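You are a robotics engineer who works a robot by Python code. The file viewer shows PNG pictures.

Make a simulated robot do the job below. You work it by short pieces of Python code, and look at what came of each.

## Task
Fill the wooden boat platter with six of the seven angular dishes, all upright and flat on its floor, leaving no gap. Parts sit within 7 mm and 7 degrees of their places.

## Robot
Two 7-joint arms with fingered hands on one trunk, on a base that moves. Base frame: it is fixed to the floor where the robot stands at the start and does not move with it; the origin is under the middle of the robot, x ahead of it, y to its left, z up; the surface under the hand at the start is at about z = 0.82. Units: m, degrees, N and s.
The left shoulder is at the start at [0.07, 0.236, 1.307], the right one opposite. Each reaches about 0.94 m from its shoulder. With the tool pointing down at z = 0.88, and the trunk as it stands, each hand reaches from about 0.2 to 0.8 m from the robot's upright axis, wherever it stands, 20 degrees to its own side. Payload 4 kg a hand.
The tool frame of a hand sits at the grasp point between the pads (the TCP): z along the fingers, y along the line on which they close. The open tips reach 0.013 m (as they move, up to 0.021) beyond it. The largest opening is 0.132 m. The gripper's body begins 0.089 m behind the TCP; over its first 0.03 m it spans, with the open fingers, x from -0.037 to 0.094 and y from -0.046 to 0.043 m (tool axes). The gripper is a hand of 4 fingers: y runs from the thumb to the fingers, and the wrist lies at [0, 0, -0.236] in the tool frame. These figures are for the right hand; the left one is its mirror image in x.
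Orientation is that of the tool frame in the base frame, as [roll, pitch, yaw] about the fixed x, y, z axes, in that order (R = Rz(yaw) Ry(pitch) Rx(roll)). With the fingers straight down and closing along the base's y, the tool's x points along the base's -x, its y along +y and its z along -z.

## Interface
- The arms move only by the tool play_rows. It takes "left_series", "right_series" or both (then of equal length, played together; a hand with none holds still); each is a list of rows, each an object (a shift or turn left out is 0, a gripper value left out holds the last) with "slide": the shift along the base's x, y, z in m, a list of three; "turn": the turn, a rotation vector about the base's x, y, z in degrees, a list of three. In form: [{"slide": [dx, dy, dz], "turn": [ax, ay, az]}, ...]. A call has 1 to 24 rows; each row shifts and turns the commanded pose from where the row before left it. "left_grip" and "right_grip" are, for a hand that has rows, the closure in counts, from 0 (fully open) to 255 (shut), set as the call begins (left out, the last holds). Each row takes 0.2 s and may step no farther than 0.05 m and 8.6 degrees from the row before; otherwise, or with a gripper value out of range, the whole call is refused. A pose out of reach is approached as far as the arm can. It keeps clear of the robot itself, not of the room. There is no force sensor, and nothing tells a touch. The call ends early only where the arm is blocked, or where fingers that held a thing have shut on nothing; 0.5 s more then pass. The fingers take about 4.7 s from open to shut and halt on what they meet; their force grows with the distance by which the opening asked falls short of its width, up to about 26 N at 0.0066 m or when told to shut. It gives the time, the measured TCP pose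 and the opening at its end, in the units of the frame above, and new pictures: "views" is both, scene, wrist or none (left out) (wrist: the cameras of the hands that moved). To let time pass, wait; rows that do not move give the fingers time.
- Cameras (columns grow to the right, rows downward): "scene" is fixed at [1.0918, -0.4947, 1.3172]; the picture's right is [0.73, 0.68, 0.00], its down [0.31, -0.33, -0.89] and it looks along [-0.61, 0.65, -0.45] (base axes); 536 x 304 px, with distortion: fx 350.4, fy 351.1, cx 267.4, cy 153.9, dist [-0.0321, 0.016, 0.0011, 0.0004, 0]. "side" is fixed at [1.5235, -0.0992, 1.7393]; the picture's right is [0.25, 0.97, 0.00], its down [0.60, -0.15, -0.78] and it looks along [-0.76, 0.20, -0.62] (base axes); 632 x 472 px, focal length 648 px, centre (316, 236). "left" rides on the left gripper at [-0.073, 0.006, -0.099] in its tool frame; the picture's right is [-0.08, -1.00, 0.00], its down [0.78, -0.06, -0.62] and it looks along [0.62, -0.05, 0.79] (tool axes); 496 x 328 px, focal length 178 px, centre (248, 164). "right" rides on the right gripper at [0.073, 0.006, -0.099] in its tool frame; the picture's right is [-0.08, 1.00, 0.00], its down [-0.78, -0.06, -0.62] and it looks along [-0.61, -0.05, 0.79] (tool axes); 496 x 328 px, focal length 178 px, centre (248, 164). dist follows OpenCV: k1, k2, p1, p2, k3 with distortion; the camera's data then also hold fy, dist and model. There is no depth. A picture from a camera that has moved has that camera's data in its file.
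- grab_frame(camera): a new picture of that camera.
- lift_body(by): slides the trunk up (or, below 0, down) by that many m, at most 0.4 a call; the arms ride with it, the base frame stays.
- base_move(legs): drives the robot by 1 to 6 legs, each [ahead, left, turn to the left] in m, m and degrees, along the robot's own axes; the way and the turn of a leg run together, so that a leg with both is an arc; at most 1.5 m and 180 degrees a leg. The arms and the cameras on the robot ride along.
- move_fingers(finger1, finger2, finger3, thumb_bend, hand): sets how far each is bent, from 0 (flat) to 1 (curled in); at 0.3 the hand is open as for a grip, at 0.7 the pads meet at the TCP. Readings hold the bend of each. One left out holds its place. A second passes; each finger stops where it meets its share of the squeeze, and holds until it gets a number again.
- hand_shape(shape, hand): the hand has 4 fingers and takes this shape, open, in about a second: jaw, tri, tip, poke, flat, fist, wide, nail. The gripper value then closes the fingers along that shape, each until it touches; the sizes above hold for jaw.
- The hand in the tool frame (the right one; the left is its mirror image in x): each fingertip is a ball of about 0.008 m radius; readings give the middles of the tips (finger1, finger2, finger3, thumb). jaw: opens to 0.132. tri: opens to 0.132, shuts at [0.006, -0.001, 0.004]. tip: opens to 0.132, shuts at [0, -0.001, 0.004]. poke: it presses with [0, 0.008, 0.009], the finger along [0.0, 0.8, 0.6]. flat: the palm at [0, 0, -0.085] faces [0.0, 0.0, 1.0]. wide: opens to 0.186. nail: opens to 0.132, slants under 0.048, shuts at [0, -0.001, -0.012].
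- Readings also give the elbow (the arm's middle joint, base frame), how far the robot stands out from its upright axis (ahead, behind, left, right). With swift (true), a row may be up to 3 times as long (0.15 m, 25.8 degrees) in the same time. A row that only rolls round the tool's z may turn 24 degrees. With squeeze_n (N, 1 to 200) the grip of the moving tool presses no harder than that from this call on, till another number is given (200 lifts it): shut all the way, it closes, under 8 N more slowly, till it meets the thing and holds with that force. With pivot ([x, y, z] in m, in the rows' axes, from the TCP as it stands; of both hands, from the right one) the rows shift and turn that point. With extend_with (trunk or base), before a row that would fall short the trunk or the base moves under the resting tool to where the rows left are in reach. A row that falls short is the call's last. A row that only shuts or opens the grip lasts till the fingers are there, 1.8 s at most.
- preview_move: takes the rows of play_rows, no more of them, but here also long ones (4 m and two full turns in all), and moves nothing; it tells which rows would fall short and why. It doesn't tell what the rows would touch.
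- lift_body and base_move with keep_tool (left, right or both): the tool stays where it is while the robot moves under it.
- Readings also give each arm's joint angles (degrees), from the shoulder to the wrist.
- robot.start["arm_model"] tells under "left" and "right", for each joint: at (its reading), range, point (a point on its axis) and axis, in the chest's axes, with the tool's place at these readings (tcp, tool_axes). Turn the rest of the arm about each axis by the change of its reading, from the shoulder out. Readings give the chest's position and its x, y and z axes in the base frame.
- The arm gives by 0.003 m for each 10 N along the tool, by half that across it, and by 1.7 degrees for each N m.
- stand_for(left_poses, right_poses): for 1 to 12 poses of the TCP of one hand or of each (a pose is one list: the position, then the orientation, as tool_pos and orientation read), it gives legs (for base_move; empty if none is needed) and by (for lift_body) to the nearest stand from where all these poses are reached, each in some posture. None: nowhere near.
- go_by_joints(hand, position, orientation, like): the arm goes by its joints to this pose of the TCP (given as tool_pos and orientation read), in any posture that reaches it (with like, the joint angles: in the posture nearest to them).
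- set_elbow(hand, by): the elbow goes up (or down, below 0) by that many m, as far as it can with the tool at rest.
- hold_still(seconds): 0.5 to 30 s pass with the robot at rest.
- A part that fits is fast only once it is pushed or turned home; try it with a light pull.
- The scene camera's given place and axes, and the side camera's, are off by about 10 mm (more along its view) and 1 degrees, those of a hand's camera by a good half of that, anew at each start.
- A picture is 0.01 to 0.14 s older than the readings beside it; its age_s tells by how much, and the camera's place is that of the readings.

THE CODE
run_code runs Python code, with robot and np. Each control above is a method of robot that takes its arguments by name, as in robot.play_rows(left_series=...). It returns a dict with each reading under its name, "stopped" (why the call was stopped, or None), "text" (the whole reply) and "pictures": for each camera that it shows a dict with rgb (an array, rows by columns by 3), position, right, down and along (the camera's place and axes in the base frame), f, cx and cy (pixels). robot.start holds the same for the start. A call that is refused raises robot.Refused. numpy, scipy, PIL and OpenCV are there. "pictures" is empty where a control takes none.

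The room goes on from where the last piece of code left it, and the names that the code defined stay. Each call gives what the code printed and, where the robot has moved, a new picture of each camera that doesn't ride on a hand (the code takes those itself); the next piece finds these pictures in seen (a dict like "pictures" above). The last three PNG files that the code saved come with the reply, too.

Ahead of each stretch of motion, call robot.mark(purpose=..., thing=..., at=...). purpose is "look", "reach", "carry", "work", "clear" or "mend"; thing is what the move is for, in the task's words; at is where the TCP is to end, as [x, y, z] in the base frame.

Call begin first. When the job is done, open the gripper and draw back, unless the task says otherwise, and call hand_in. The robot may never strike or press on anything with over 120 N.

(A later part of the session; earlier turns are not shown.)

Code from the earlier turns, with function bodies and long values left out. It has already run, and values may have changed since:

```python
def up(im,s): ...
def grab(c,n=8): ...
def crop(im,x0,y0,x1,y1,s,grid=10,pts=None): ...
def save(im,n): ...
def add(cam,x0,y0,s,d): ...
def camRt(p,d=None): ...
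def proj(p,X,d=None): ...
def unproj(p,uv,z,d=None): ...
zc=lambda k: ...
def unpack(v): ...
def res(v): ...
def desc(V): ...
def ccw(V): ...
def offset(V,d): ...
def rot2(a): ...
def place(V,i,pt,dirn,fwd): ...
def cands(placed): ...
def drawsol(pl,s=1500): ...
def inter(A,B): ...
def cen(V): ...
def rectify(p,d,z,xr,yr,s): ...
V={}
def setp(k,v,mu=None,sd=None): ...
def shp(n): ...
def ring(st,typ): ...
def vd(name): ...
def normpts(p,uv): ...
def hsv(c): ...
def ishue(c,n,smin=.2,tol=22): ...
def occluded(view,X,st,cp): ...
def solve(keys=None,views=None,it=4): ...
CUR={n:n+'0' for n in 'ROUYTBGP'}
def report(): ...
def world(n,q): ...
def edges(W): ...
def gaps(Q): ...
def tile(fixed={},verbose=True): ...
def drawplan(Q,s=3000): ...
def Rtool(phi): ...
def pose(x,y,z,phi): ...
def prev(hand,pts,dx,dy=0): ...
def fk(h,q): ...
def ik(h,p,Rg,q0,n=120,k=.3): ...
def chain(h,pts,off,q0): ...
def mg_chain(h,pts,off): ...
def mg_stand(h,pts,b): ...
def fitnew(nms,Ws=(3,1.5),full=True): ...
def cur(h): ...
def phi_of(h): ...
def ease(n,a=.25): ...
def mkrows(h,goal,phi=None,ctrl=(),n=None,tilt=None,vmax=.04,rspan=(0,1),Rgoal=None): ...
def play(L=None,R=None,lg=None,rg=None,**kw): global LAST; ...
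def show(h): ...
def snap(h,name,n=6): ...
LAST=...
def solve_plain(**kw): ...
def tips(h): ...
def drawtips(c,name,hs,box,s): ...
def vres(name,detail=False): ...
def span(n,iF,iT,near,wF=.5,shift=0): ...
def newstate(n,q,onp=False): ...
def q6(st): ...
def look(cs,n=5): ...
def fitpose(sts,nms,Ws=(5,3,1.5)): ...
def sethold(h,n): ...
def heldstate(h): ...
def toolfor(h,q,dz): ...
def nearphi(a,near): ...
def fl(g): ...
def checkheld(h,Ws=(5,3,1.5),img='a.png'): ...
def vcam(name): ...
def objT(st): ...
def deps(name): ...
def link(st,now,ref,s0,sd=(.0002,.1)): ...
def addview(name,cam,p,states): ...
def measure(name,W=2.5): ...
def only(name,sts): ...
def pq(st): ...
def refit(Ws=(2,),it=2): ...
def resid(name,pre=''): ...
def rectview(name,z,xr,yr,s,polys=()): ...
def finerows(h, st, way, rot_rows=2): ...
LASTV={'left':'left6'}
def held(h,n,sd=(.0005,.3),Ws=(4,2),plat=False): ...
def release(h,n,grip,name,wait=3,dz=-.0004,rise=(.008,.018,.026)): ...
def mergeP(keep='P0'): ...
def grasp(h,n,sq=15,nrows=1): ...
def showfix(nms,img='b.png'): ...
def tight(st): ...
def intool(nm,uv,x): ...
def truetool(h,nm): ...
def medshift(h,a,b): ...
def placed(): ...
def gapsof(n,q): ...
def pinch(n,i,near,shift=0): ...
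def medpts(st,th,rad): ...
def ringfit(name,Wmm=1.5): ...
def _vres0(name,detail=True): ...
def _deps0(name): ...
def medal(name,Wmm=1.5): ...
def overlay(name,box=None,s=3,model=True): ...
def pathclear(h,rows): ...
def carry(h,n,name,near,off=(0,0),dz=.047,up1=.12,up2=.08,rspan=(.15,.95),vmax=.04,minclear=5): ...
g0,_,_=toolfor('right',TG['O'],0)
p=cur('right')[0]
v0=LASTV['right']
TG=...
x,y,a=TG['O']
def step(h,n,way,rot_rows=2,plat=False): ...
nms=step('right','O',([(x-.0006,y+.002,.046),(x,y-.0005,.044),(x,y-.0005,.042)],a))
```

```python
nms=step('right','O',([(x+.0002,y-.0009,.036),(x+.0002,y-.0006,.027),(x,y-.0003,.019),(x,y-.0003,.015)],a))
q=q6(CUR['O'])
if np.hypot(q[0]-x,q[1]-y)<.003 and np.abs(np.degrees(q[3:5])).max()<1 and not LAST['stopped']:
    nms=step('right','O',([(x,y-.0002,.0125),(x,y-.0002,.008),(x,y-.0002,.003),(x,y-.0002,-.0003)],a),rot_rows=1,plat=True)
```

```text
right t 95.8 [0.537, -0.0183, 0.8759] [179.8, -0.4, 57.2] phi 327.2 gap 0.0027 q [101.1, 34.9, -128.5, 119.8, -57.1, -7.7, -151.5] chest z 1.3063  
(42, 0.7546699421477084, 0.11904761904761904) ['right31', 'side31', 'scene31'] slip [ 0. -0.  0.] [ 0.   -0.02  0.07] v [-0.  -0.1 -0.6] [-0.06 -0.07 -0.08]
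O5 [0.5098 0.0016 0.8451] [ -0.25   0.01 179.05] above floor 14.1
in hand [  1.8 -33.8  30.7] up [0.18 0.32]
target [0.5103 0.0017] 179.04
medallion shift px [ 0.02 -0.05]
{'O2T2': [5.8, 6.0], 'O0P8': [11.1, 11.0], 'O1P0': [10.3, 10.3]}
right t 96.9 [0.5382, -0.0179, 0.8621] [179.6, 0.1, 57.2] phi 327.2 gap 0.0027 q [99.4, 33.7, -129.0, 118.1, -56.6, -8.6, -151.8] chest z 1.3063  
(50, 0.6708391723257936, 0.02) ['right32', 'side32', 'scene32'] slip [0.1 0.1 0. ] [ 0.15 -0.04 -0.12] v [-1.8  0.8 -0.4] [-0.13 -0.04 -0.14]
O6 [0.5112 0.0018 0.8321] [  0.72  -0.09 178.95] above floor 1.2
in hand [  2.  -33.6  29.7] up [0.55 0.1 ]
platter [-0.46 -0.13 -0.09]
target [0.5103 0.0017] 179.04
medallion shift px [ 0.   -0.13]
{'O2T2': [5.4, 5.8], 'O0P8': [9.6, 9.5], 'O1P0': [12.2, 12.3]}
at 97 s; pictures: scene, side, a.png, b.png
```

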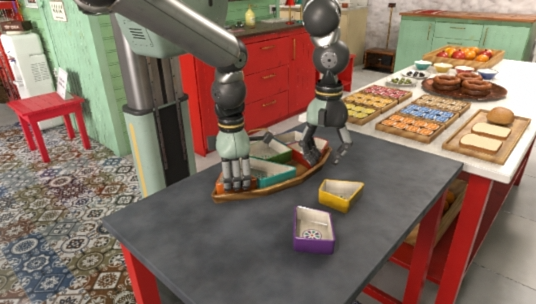

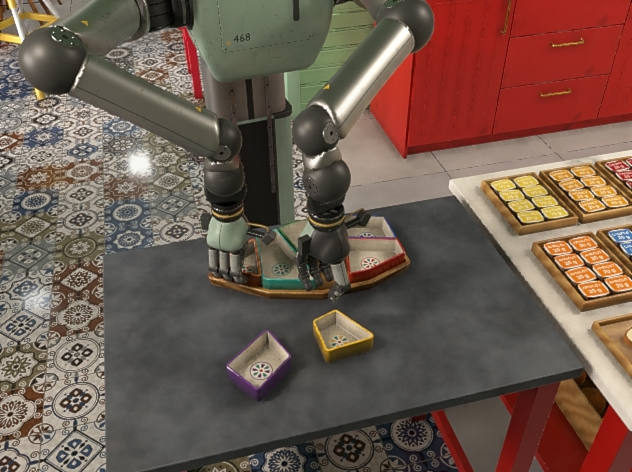

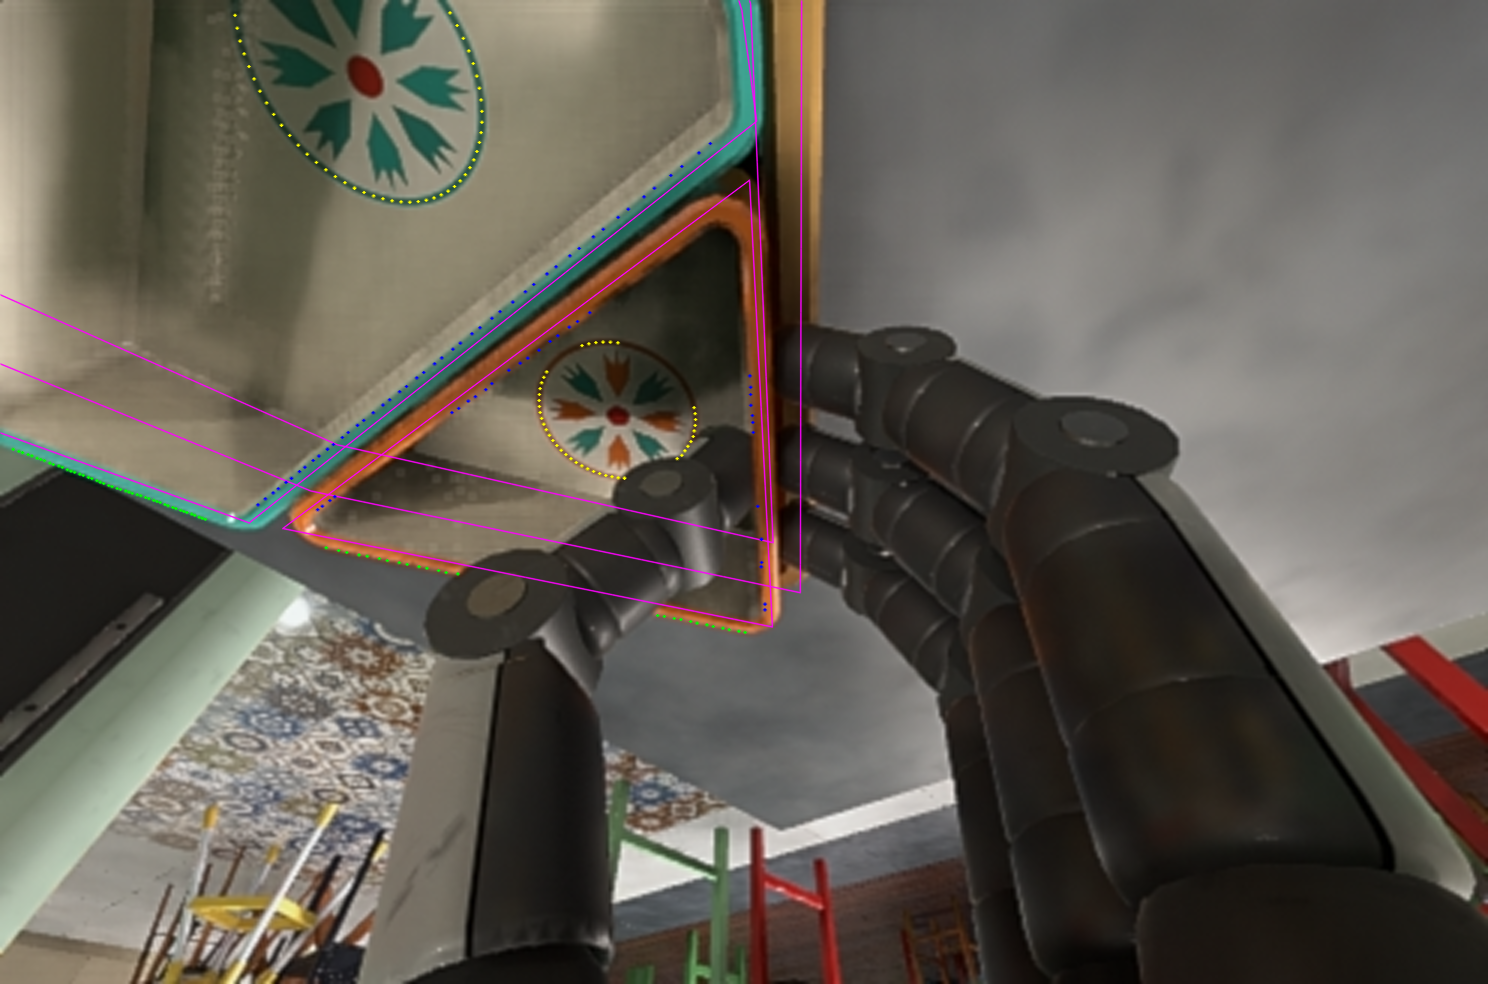

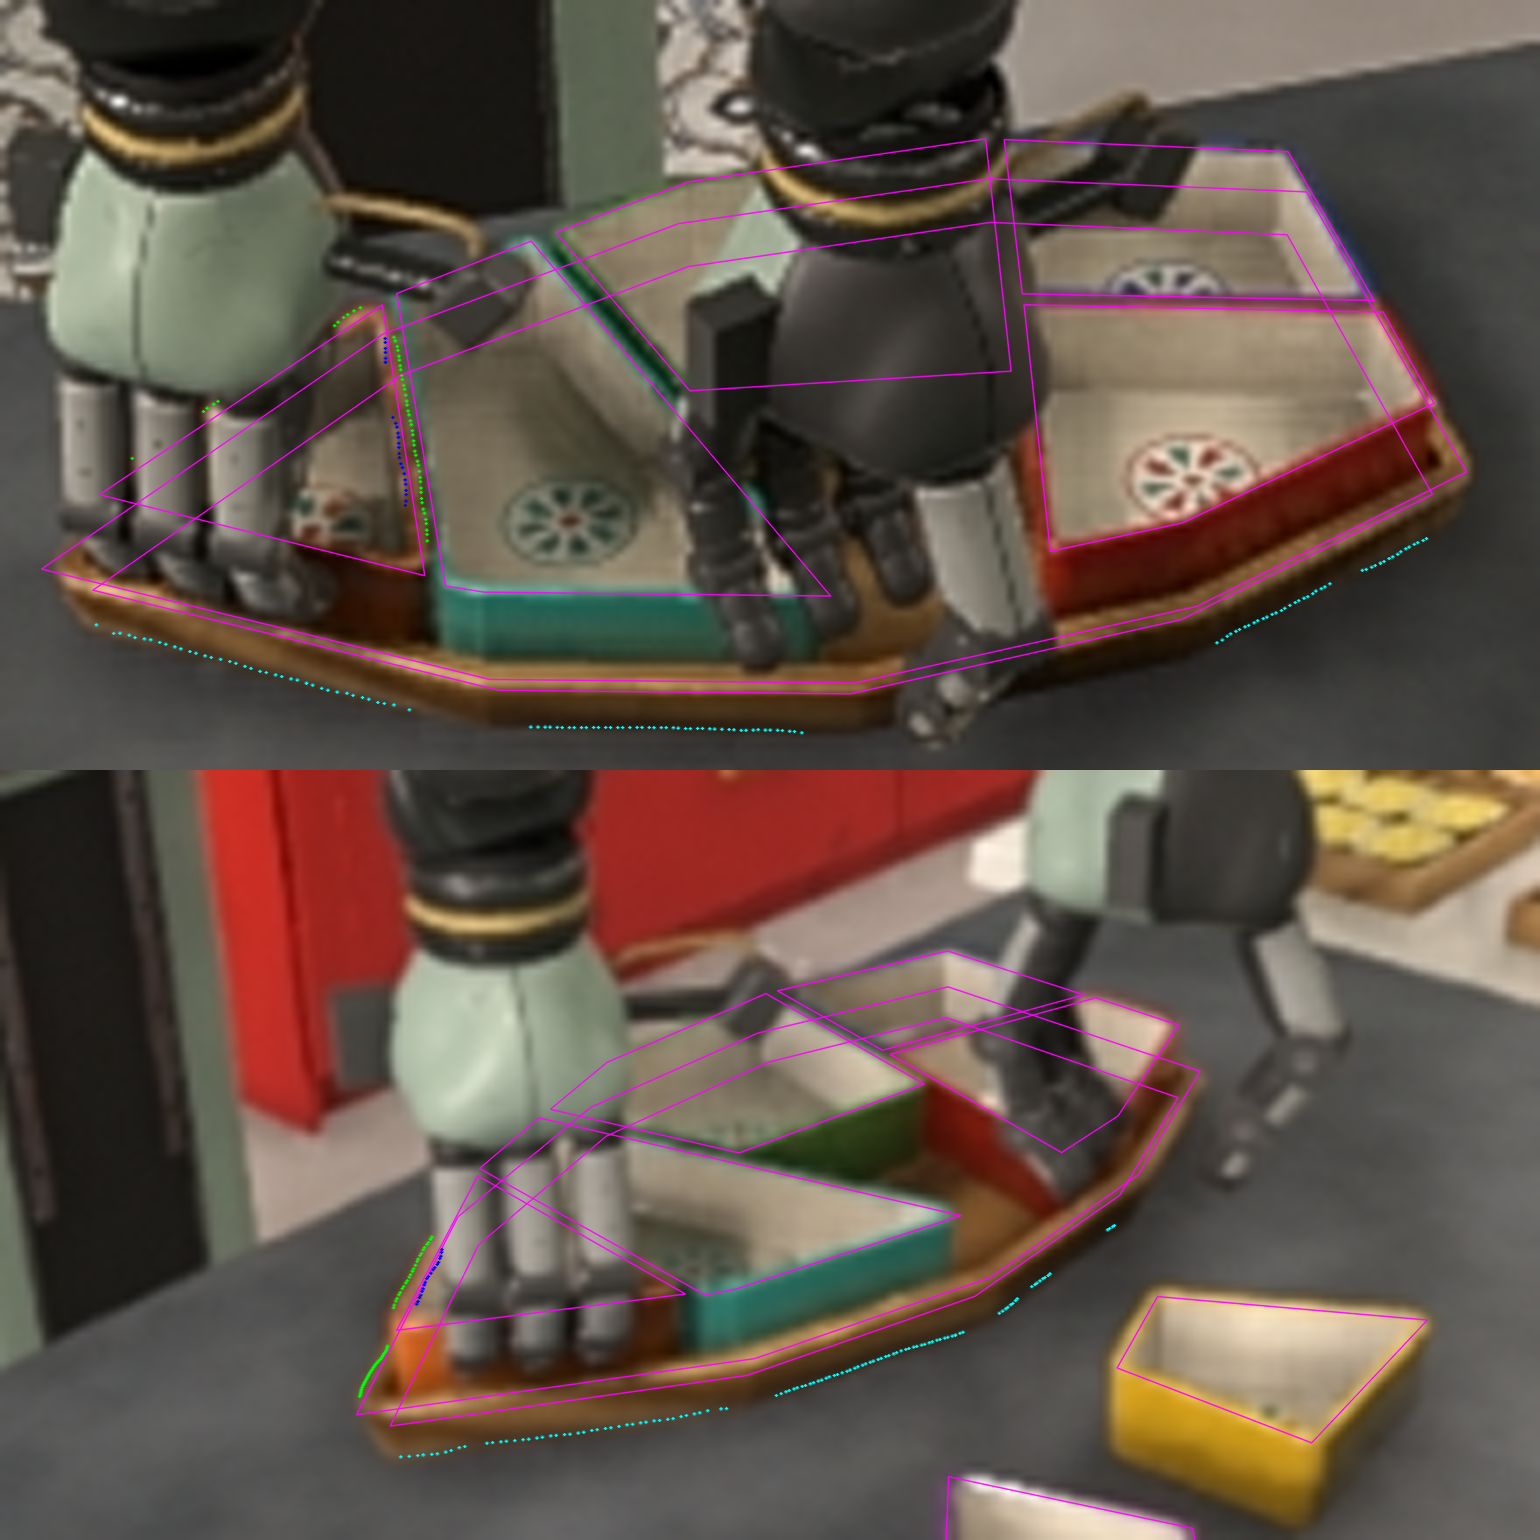

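```python
mergeP(); qO=q6(CUR['O'])[[0,1,5]]
st=release('right','O',205,'orange dish',wait=4,dz=-.0004)
p=cur('right')[0]; g=np.array([.50,-.17,1.04])
robot.mark(purpose='clear',thing='orange dish',at=fl(g))
play(R=mkrows('right',g,200,ctrl=[p+[0,-.02,.07]]),rg=0)
nms=look(['right','left','side','scene'])
for m in nms[2:]: only(m,[st])
fitpose([st],nms,(5,3,2)); refit(); TG=tile(verbose=False); gapsof('O',V['pose_'+st]); gapsof('Y',TG['Y']); print(V['pose_'+st]-qO)
c,ph=pinch('Y',0,199,-.0015); gY=np.r_[c,V['zt'][0]+.038-.011+.005]; print(gY,ph)
Wt=world('Y',TG['Y']); ct=(Wt[0]+Wt[1])/2; p=cur('left')[0]; dphi=float(np.degrees(TG['Y'][2]))
pv=robot.preview_move(left_series=[dict(slide=(gY-p).tolist()),dict(slide=[0,0,.05]),dict(slide=(np.r_[ct,.91]-gY-[0,0,.05]).tolist(),turn=[0,0,dphi]),dict(slide=[0,0,-.048]),dict(slide=[0,0,0],turn=[0,0,4])]); print(pv['text'])
save(overlay(nms[0]),'a.png'); showfix([0]+nms[2:]); save(overlay(nms[1]),'c.png'); nL=nms[1]
```

```text
right t 100.6 [0.5375, -0.0179, 0.9124] [179.6, 0.0, 57.2] phi 327.2 gap 0.0256 q [105.4, 35.9, -126.1, 122.8, -61.1, -3.9, -149.0] chest z 1.3064  
right t 104.7 [0.4994, -0.1721, 1.0414] [-179.9, 0.1, -69.9] phi 200.1 gap 0.1321 q [130.9, 70.2, -126.0, 137.3, -82.5, 10.7, -40.6] chest z 1.306  
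(128, 0.9113729890610455, 0.0703125) {'right33': (4, 21, ['O7']), 'left33': (4, 18, ['U0', 'Y0', 'T5']), 'side33': (4, 4, []), 'scene33': (5, 5, [])}
O7 [0.5097 0.0016] [179.32] sd [0.18 0.18] [0.24]
right33 [ 0.2 -0.3  0.7] [ 0.12 -0.1  -0.12]
left33 [-0.3 -1.1  0.3] [-0.01 -0.03  0.01]
(3020, 0.6663514587034042, 0.054635761589403975) 25.775790214538574
scene [ 9.7  2.8 -8.6] [ 0.19 -0.69  1.08] [-0.01  0.07] sd [0.8 0.7 0.7]
side [ 4.3 -3.7  3.6] [-0.52 -0.25  0.55] [0.03 0.04] sd [1.  0.9 0.7]
left [ 3.6 -0.4 10.5] [-0.31  0.16 -0.1 ] [0.11 0.15] sd [0.3 0.4 0.4]
right [-5.2  2.2  5.4] [-0.14 -0.41  0.54] [0.21 0.34] sd [0.2 0.4 0.4]
{'zt': (821.2, 0.5), 'h': (35.9, 0.2), 'r': (1.9, 0.0), 'bo': (-1.0, 0.2), 'zm': (5.0, 0.2), 'ph': (21.4, 0.3), 'pr': (2.4, 0.4), 'pf': (9.9, 0.1), 'pin': (-7.7, 0.4), 'pbo': (-2.5, 0.5), 'cin': (1.4, 0.1)}
centre-line gaps (rim, dish) mm [10.6916  6.0161] rms 0.23534324282973845
{'O2T2': [6.0, 5.6], 'O0P8': [11.9, 11.0], 'O1P0': [9.9, 9.7]}
{'T4Y1': [6.4, 6.8], 'G4Y2': [7.8, 7.4], 'Y3R0': [7.4, 6.9], 'Y0P6': [10.5, 10.8]}
[-0.0014 -0.0003  0.0047]
pinch at 26 of 51
[0.6951 0.1299 0.8532] 198.27413479803147
every row is in reach
left fingertips at the last pose, as now bent (base frame): [[0.629, 0.153, 0.856], [0.626, 0.176, 0.856], [0.623, 0.199, 0.856], [0.581, 0.17, 0.858]]
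at 105 s; pictures: scene, side, a.png, b.png, c.png
```

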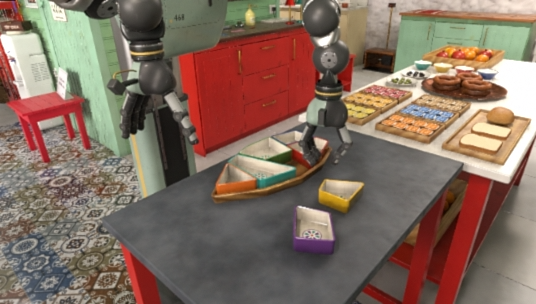

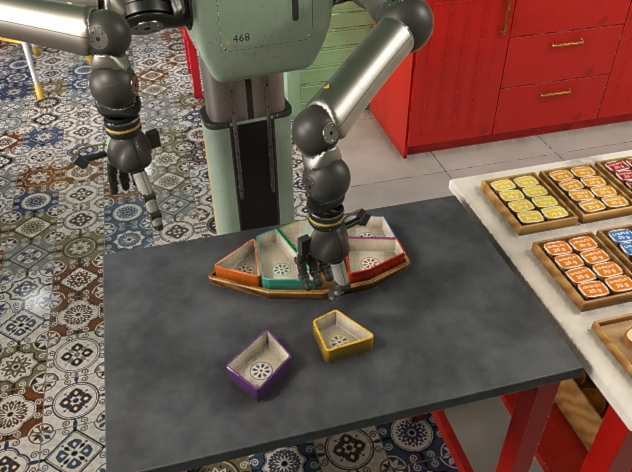

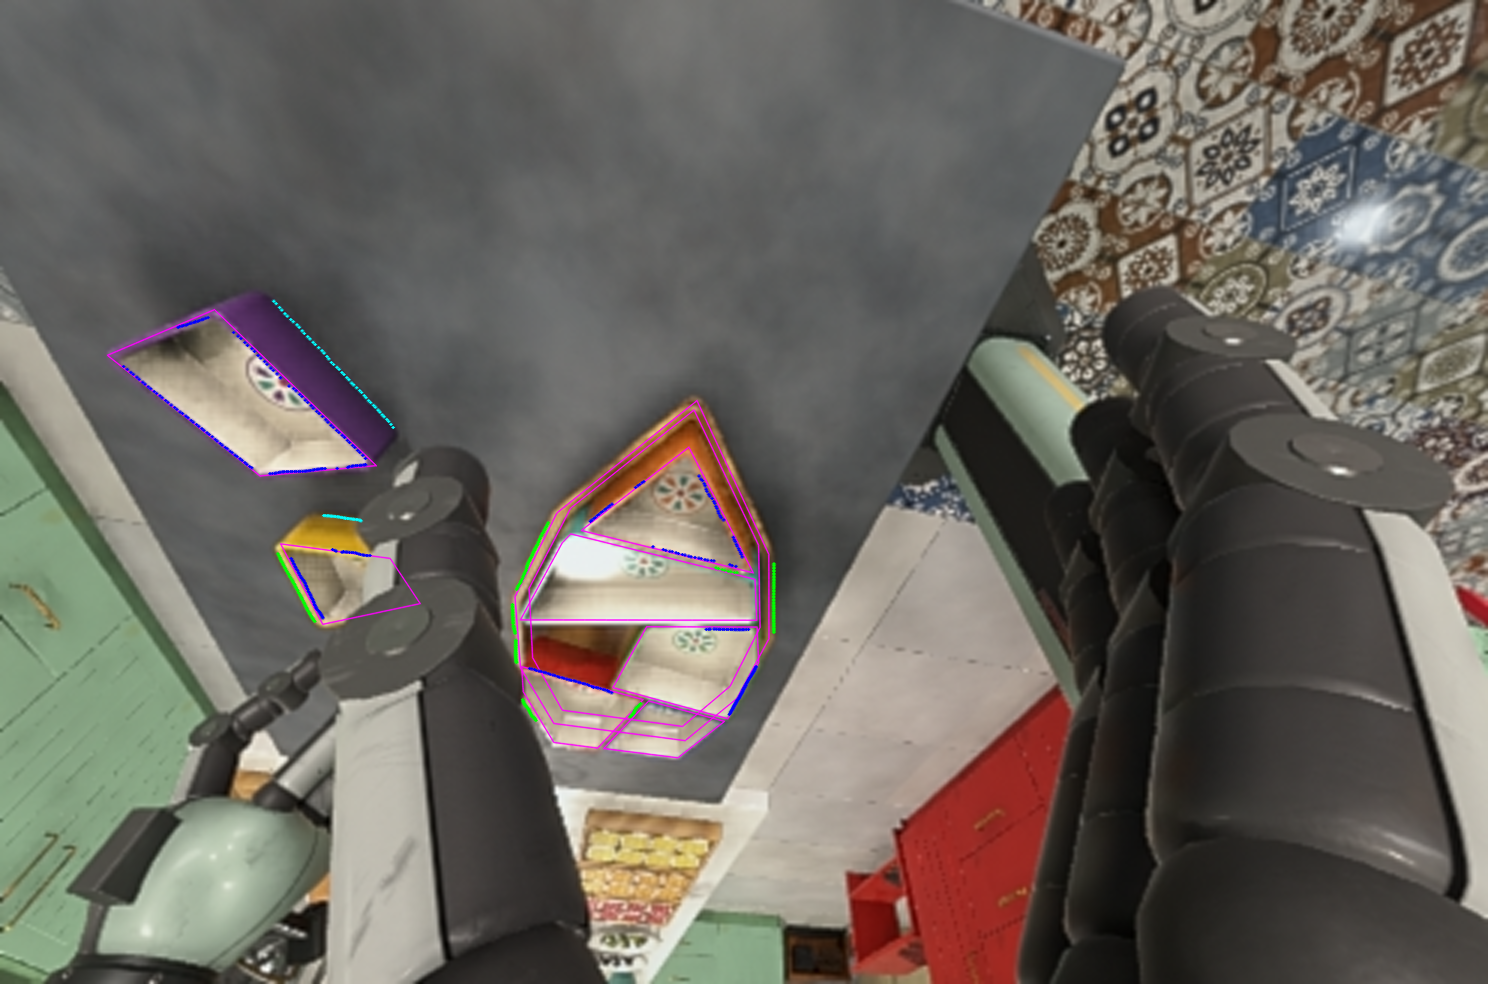

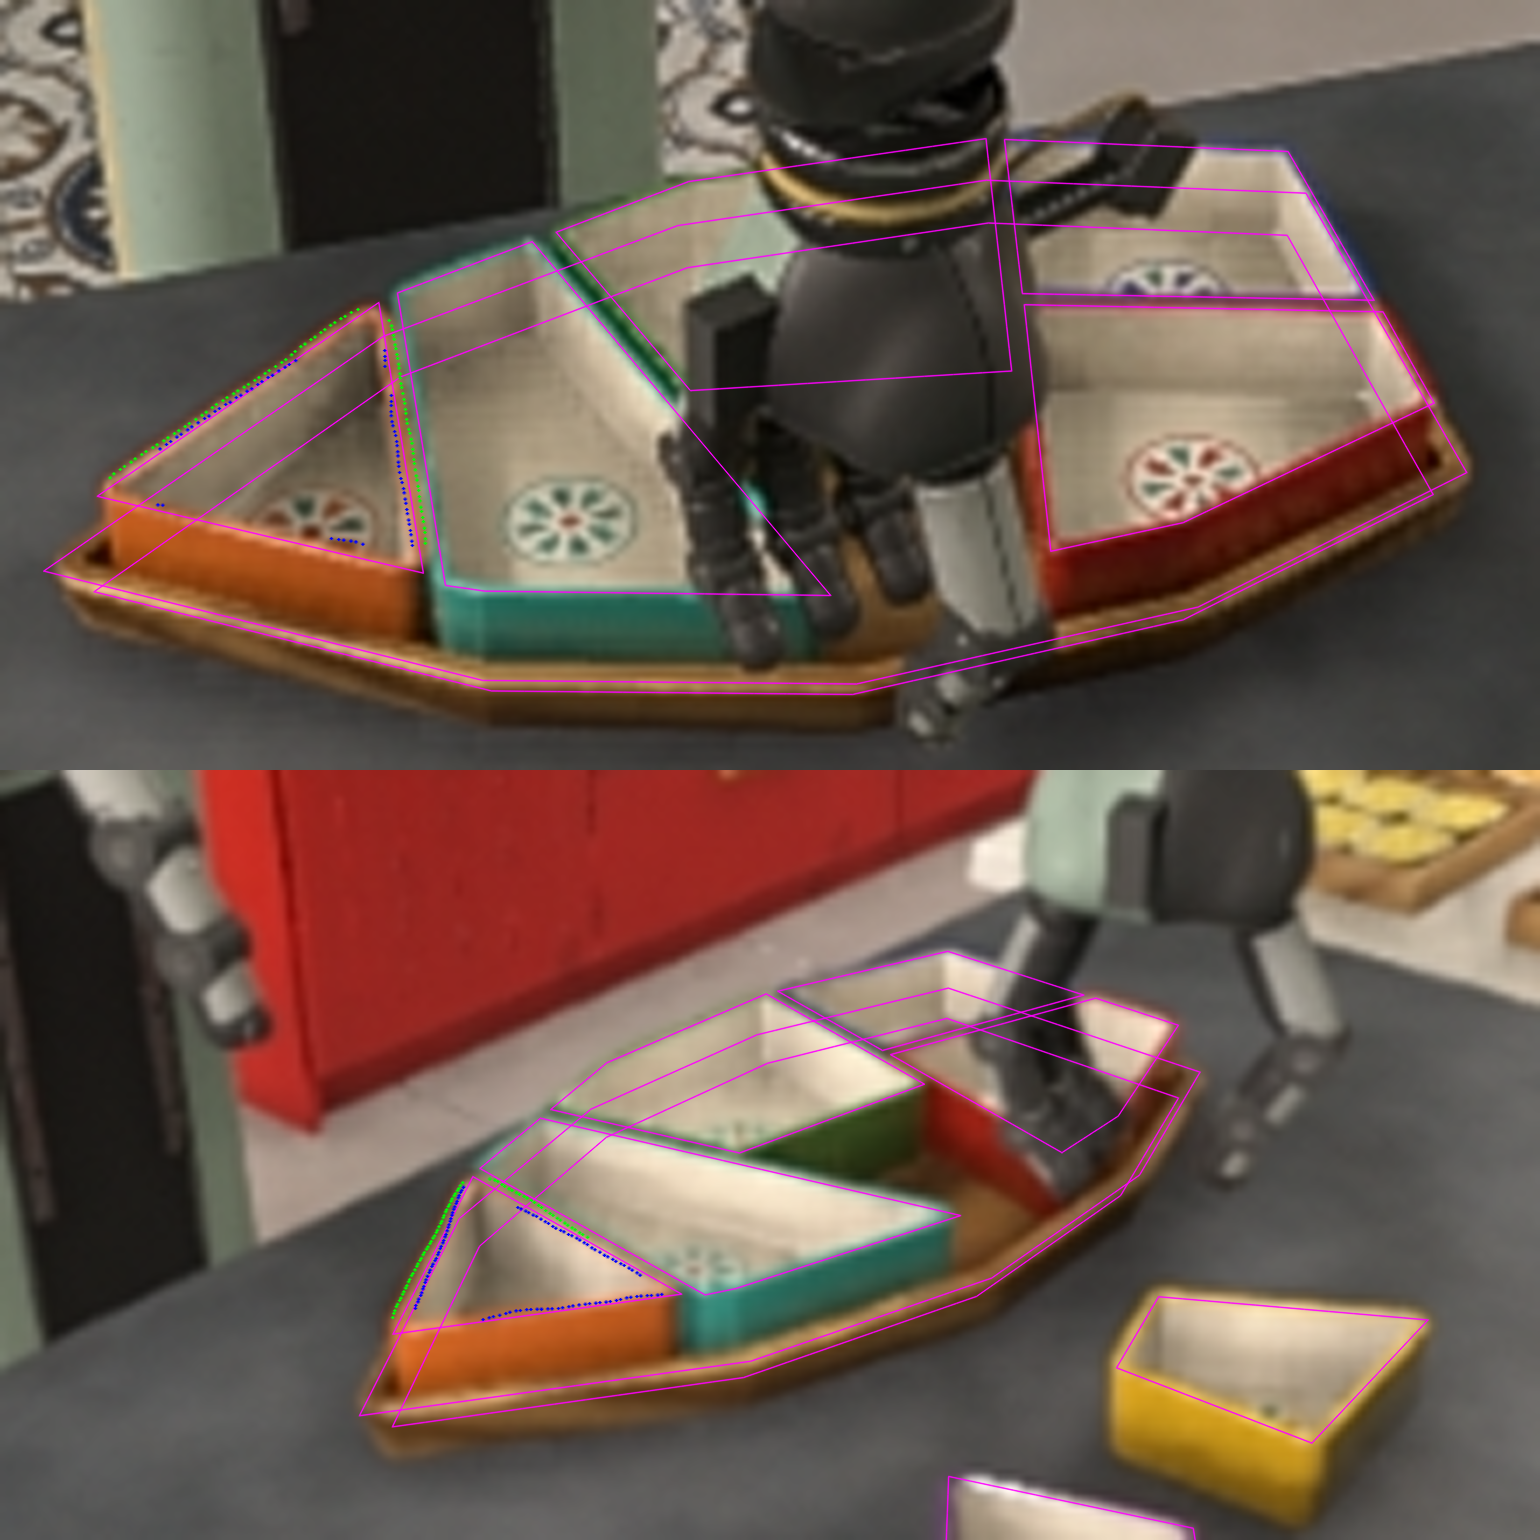

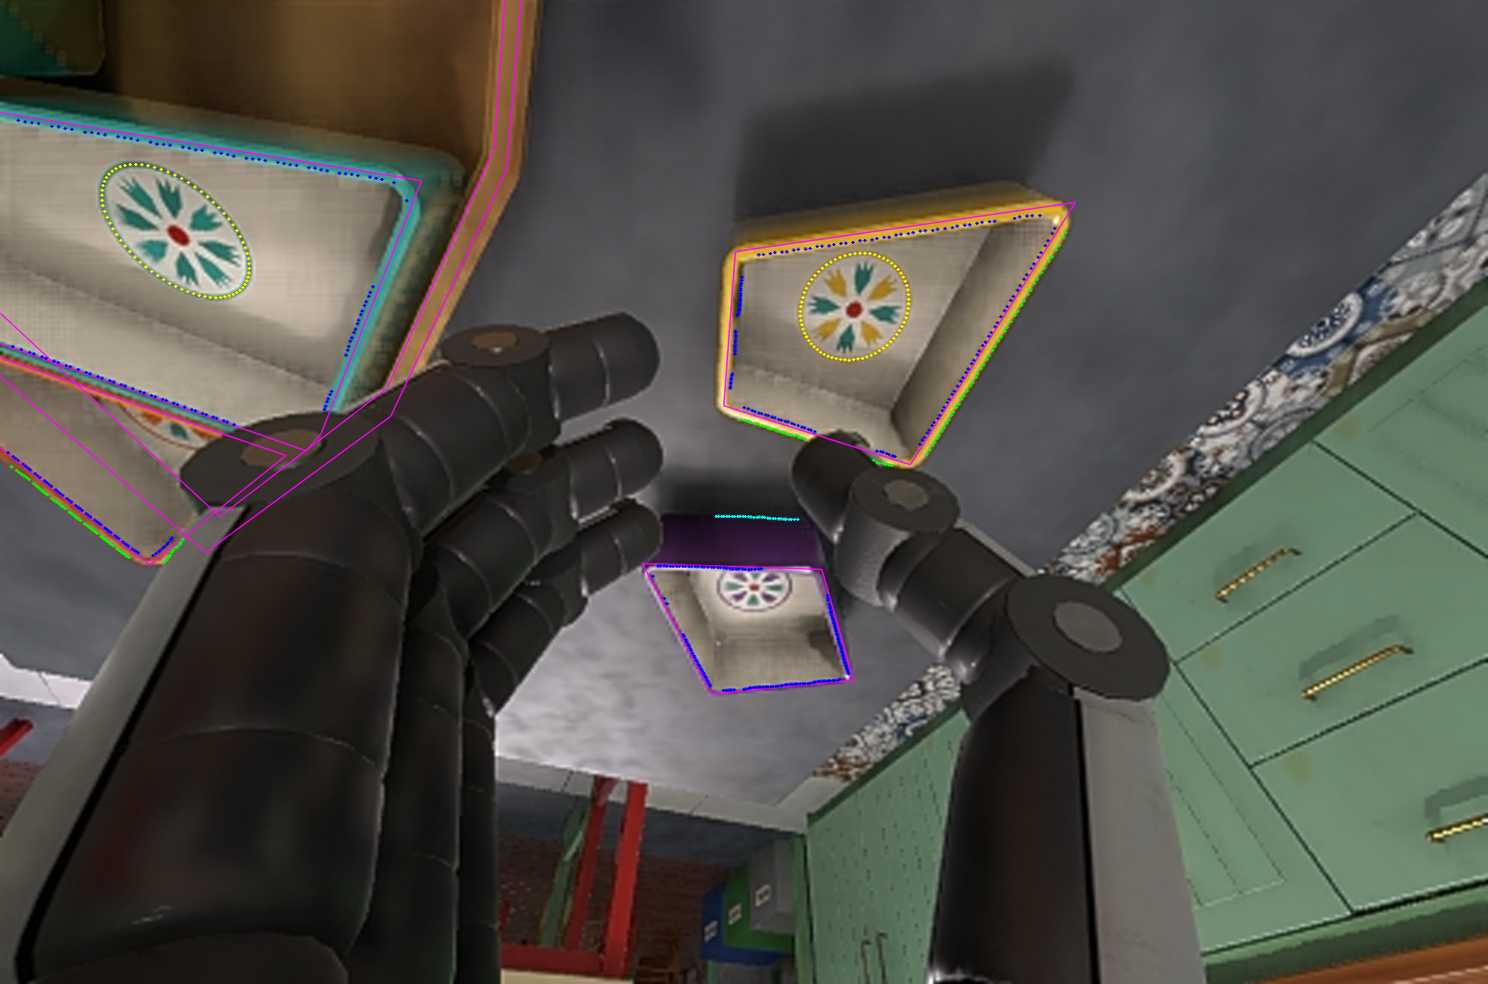

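```python
p,Rt=truetool('left',nL); print(p,cur('left')[0])
robot.mark(purpose='reach',thing='yellow dish',at=fl(gY))
play(L=mkrows('left',gY+[0,0,.0008]+(cur('left')[0]-p)*.7,ph,vmax=.025))
nms=look(['left']); fitpose([],nms,(5,3,2))
p,Rt=truetool('left',nms[0]); W=world('Y',V['pose_Y0']); e,nn,L=edges(W); T=Rt.apply(LAST['left_fingertips'])+p
cl=[round(float((T[k,:2]-W[0])@nn[0]*1000),1) for k in range(4)]; al=(p[:2]-W[0])@e[0]-L[0]/2; print('offs',cl,p,al)
save(drawtips(overlay(nms[0]),nms[0],['left'],(0,0),3),'a.png')
if not LAST['stopped'] and min(np.abs(cl))>15 and abs(al)<.002: nms=grasp('left','Y',sq=26)
```

```text
[0.6963 0.1306 0.932 ] [0.6973 0.1303 0.9315]
left t 106.1 [0.6917, 0.1305, 0.8527] [-180.0, 0.1, -71.2] phi 198.8 gap 0.0284 q [86.9, -9.9, -119.2, 51.6, -64.9, 14.6, -11.5] chest z 1.306  
(32, 1.1587730136120067, 0.03125) {'left34': (0, 13, ['Y0'])}
left34 [-0.9 -0.3  0.4] [ 0.05 -0.03  0.1 ]
offs [24.0, 24.6, 24.4, -21.5] [0.6925 0.1308 0.8527] 0.0017498689093886181
left t 108.4 [0.6919, 0.1302, 0.8539] [180.0, 0.2, -71.2] phi 198.8 gap 0.0003 q [87.0, -9.9, -119.1, 51.9, -65.0, 14.6, -11.4] chest z 1.306  
[[-0.0235, 0.0048, 0.0044], [0.0, 0.0046, 0.0051], [0.0242, 0.0053, 0.0056], [0.0001, -0.0098, 0.0023]]
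(62, 1.220416528304008, 0.11290322580645161) {'left35': (5, 13, ['Y1']), 'side35': (7, 7, ['Y1']), 'scene35': (6, 6, [])}
Y1 [0.7344 0.1498] [1.27] sd [0.18 0.14] [0.27]
left35 [ 0.  -0.4  0.2] [ 0.01 -0.01  0.13]
moved [-0.7  0.9  1.3]
in hand [ -4.8 -46.6  32.8] up [-0.2  0. ]
at 108 s; pictures: scene, side, a.png
```

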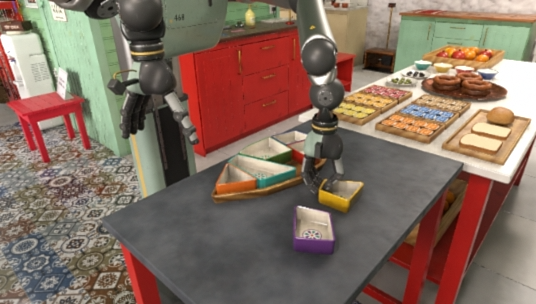

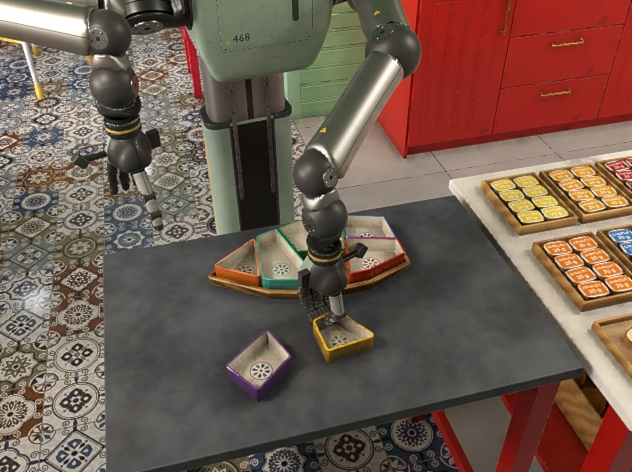

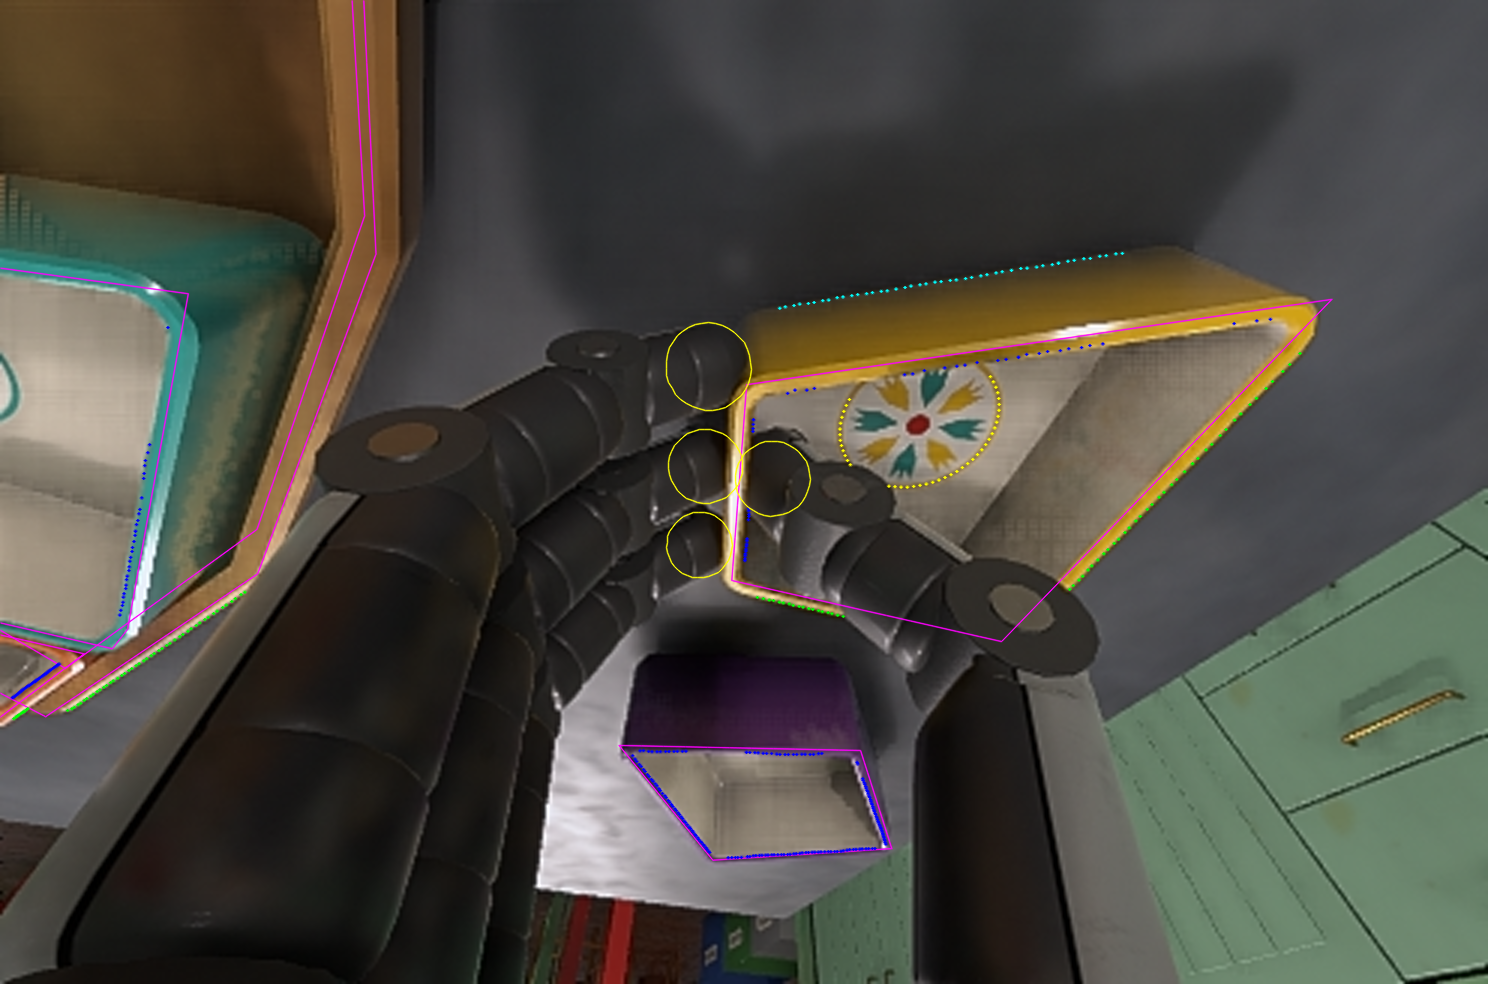

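```python
g0,_,_=toolfor('left',TG['Y'],0)
robot.mark(purpose='carry',thing='yellow dish',at=fl(g0))
p=cur('left')[0]; v0=LASTV['left']
play(L=mkrows('left',p+[-.002,0.001,.05],ctrl=[p+[0,0,.03]],n=5))
print(LAST['left_fingertips'])
nms=held('left','Y',sd=(.004,5),Ws=(8,5,3,2)); save(overlay(nms[0]),'a.png'); ms=medshift('left',v0,nms[0]); print('medallion shift px',ms)
if ms is not None and np.abs(ms).max()<.5 and not LAST['stopped']:
    if np.abs(ms).max()<.15: tight(CUR['Y']); sethold('left','Y')
    v0=LASTV['left']
    if carry('left','Y','yellow dish',362,off=(-.0007,0),dz=.048,up1=.05,up2=.04,rspan=(0,1)):
        nms=held('left','Y',sd=(.0005,.5),Ws=(5,3,2)); ms=medshift('left',v0,nms[0]); print('medallion shift px',ms)
        if ms is not None and np.abs(ms).max()<.15: tight(CUR['Y'])
        refit(); TG=tile(verbose=False); pq(CUR['Y']); print(TG['Y'][:2],np.degrees(TG['Y'][2])); gapsof('Y',q6(CUR['Y'])[[0,1,5]]); gapsof('Y',TG['Y'])
        save(overlay(nms[0]),'a.png'); showfix(nms)
```

```text
left t 110.0 [0.6914, 0.1305, 0.9029] [180.0, 0.2, -71.2] phi 198.8 gap 0.0003 q [92.2, -7.3, -115.4, 57.8, -68.9, 15.2, -9.7] chest z 1.306  
[[-0.0235, 0.0048, 0.0044], [0.0, 0.0046, 0.0051], [0.0242, 0.0053, 0.0056], [0.0001, -0.0098, 0.0023]]
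(78, 0.9619987128930423, 0.1282051282051282) ['left36', 'side36', 'scene36'] slip [-0.1 -0.  -0.2] [-0.08  1.11  0.35] v [-0.8 -0.  -0.6] [ 0.1  -0.11 -0.02]
Y2 [0.7337 0.1499 0.8721] [0.01 1.17 1.65] above floor 41.1
in hand [ -4.6 -46.3  30.8] up [ 0.15 -1.11]
target [0.5631 0.1657] 164.02
medallion shift px [-0.21 -0.2 ]
22 every row is in reach [None, None, None, None, None, None, None, None, None, 38, 39, 40, 39, 37, 35, 31, 26, 21, 16, 13, 11, 10]
left t 114.8 [0.6094, 0.1708, 0.9105] [-178.7, -0.5, 90.9] phi 360.9 gap 0.0 q [92.3, 7.0, -109.0, 85.7, -72.3, 4.6, 163.8] chest z 1.3096  
(66, 1.5253058963691326, 0.16666666666666666) ['left37', 'side37', 'scene37'] slip [ 0.1 -0.  -0.1] [-0.49 -0.25  0.59] v [ 0.8 -0.1  1.1] [-0.06  0.02  0.08]
Y3 [0.5619 0.1652 0.8793] [ -0.79  -0.76 164.28] above floor 48.2
in hand [ -5.1 -46.8  32.2] up [-0.47 -0.8 ]
target [0.5631 0.1657] 164.02
medallion shift px [-0.06 -0.09]
(3274, 0.6755302383596157, 0.05894929749541845) 25.075870037078857
scene [ 9.6  2.7 -8.6] [ 0.18 -0.68  1.08] [-0.    0.08] sd [0.8 0.7 0.6]
side [ 3.7 -4.1  3.7] [-0.54 -0.23  0.54] [0.   0.01] sd [1.  0.8 0.7]
left [ 3.6 -0.3 10.5] [-0.3   0.15 -0.09] [0.11 0.14] sd [0.2 0.3 0.4]
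right [-5.3  2.2  5.4] [-0.13 -0.4   0.53] [0.24 0.32] sd [0.2 0.4 0.4]
{'zt': (821.3, 0.5), 'h': (35.8, 0.2), 'r': (1.9, 0.0), 'bo': (-0.8, 0.2), 'zm': (4.8, 0.1), 'ph': (21.1, 0.3), 'pr': (2.7, 0.4), 'pf': (9.9, 0.1), 'pin': (-7.6, 0.4), 'pbo': (-2.1, 0.5), 'cin': (1.4, 0.1)}
centre-line gaps (rim, dish) mm [10.5139  5.9922] rms 0.22214752197622573
Y3 [0.5619 0.1655 0.8794] [ -0.29  -0.96 164.04] above floor 48.3
[0.5633 0.1657] 163.98429739650413
{'T4Y1': [6.5, 6.7], 'G4Y2': [6.3, 6.1], 'Y3R0': [7.8, 7.1], 'Y0P6': [11.9, 12.0]}
{'T4Y1': [6.3, 6.5], 'G4Y2': [7.7, 7.4], 'Y3R0': [7.3, 6.6], 'Y0P6': [10.5, 10.6]}
at 115 s; pictures: scene, side, a.png, b.png
```

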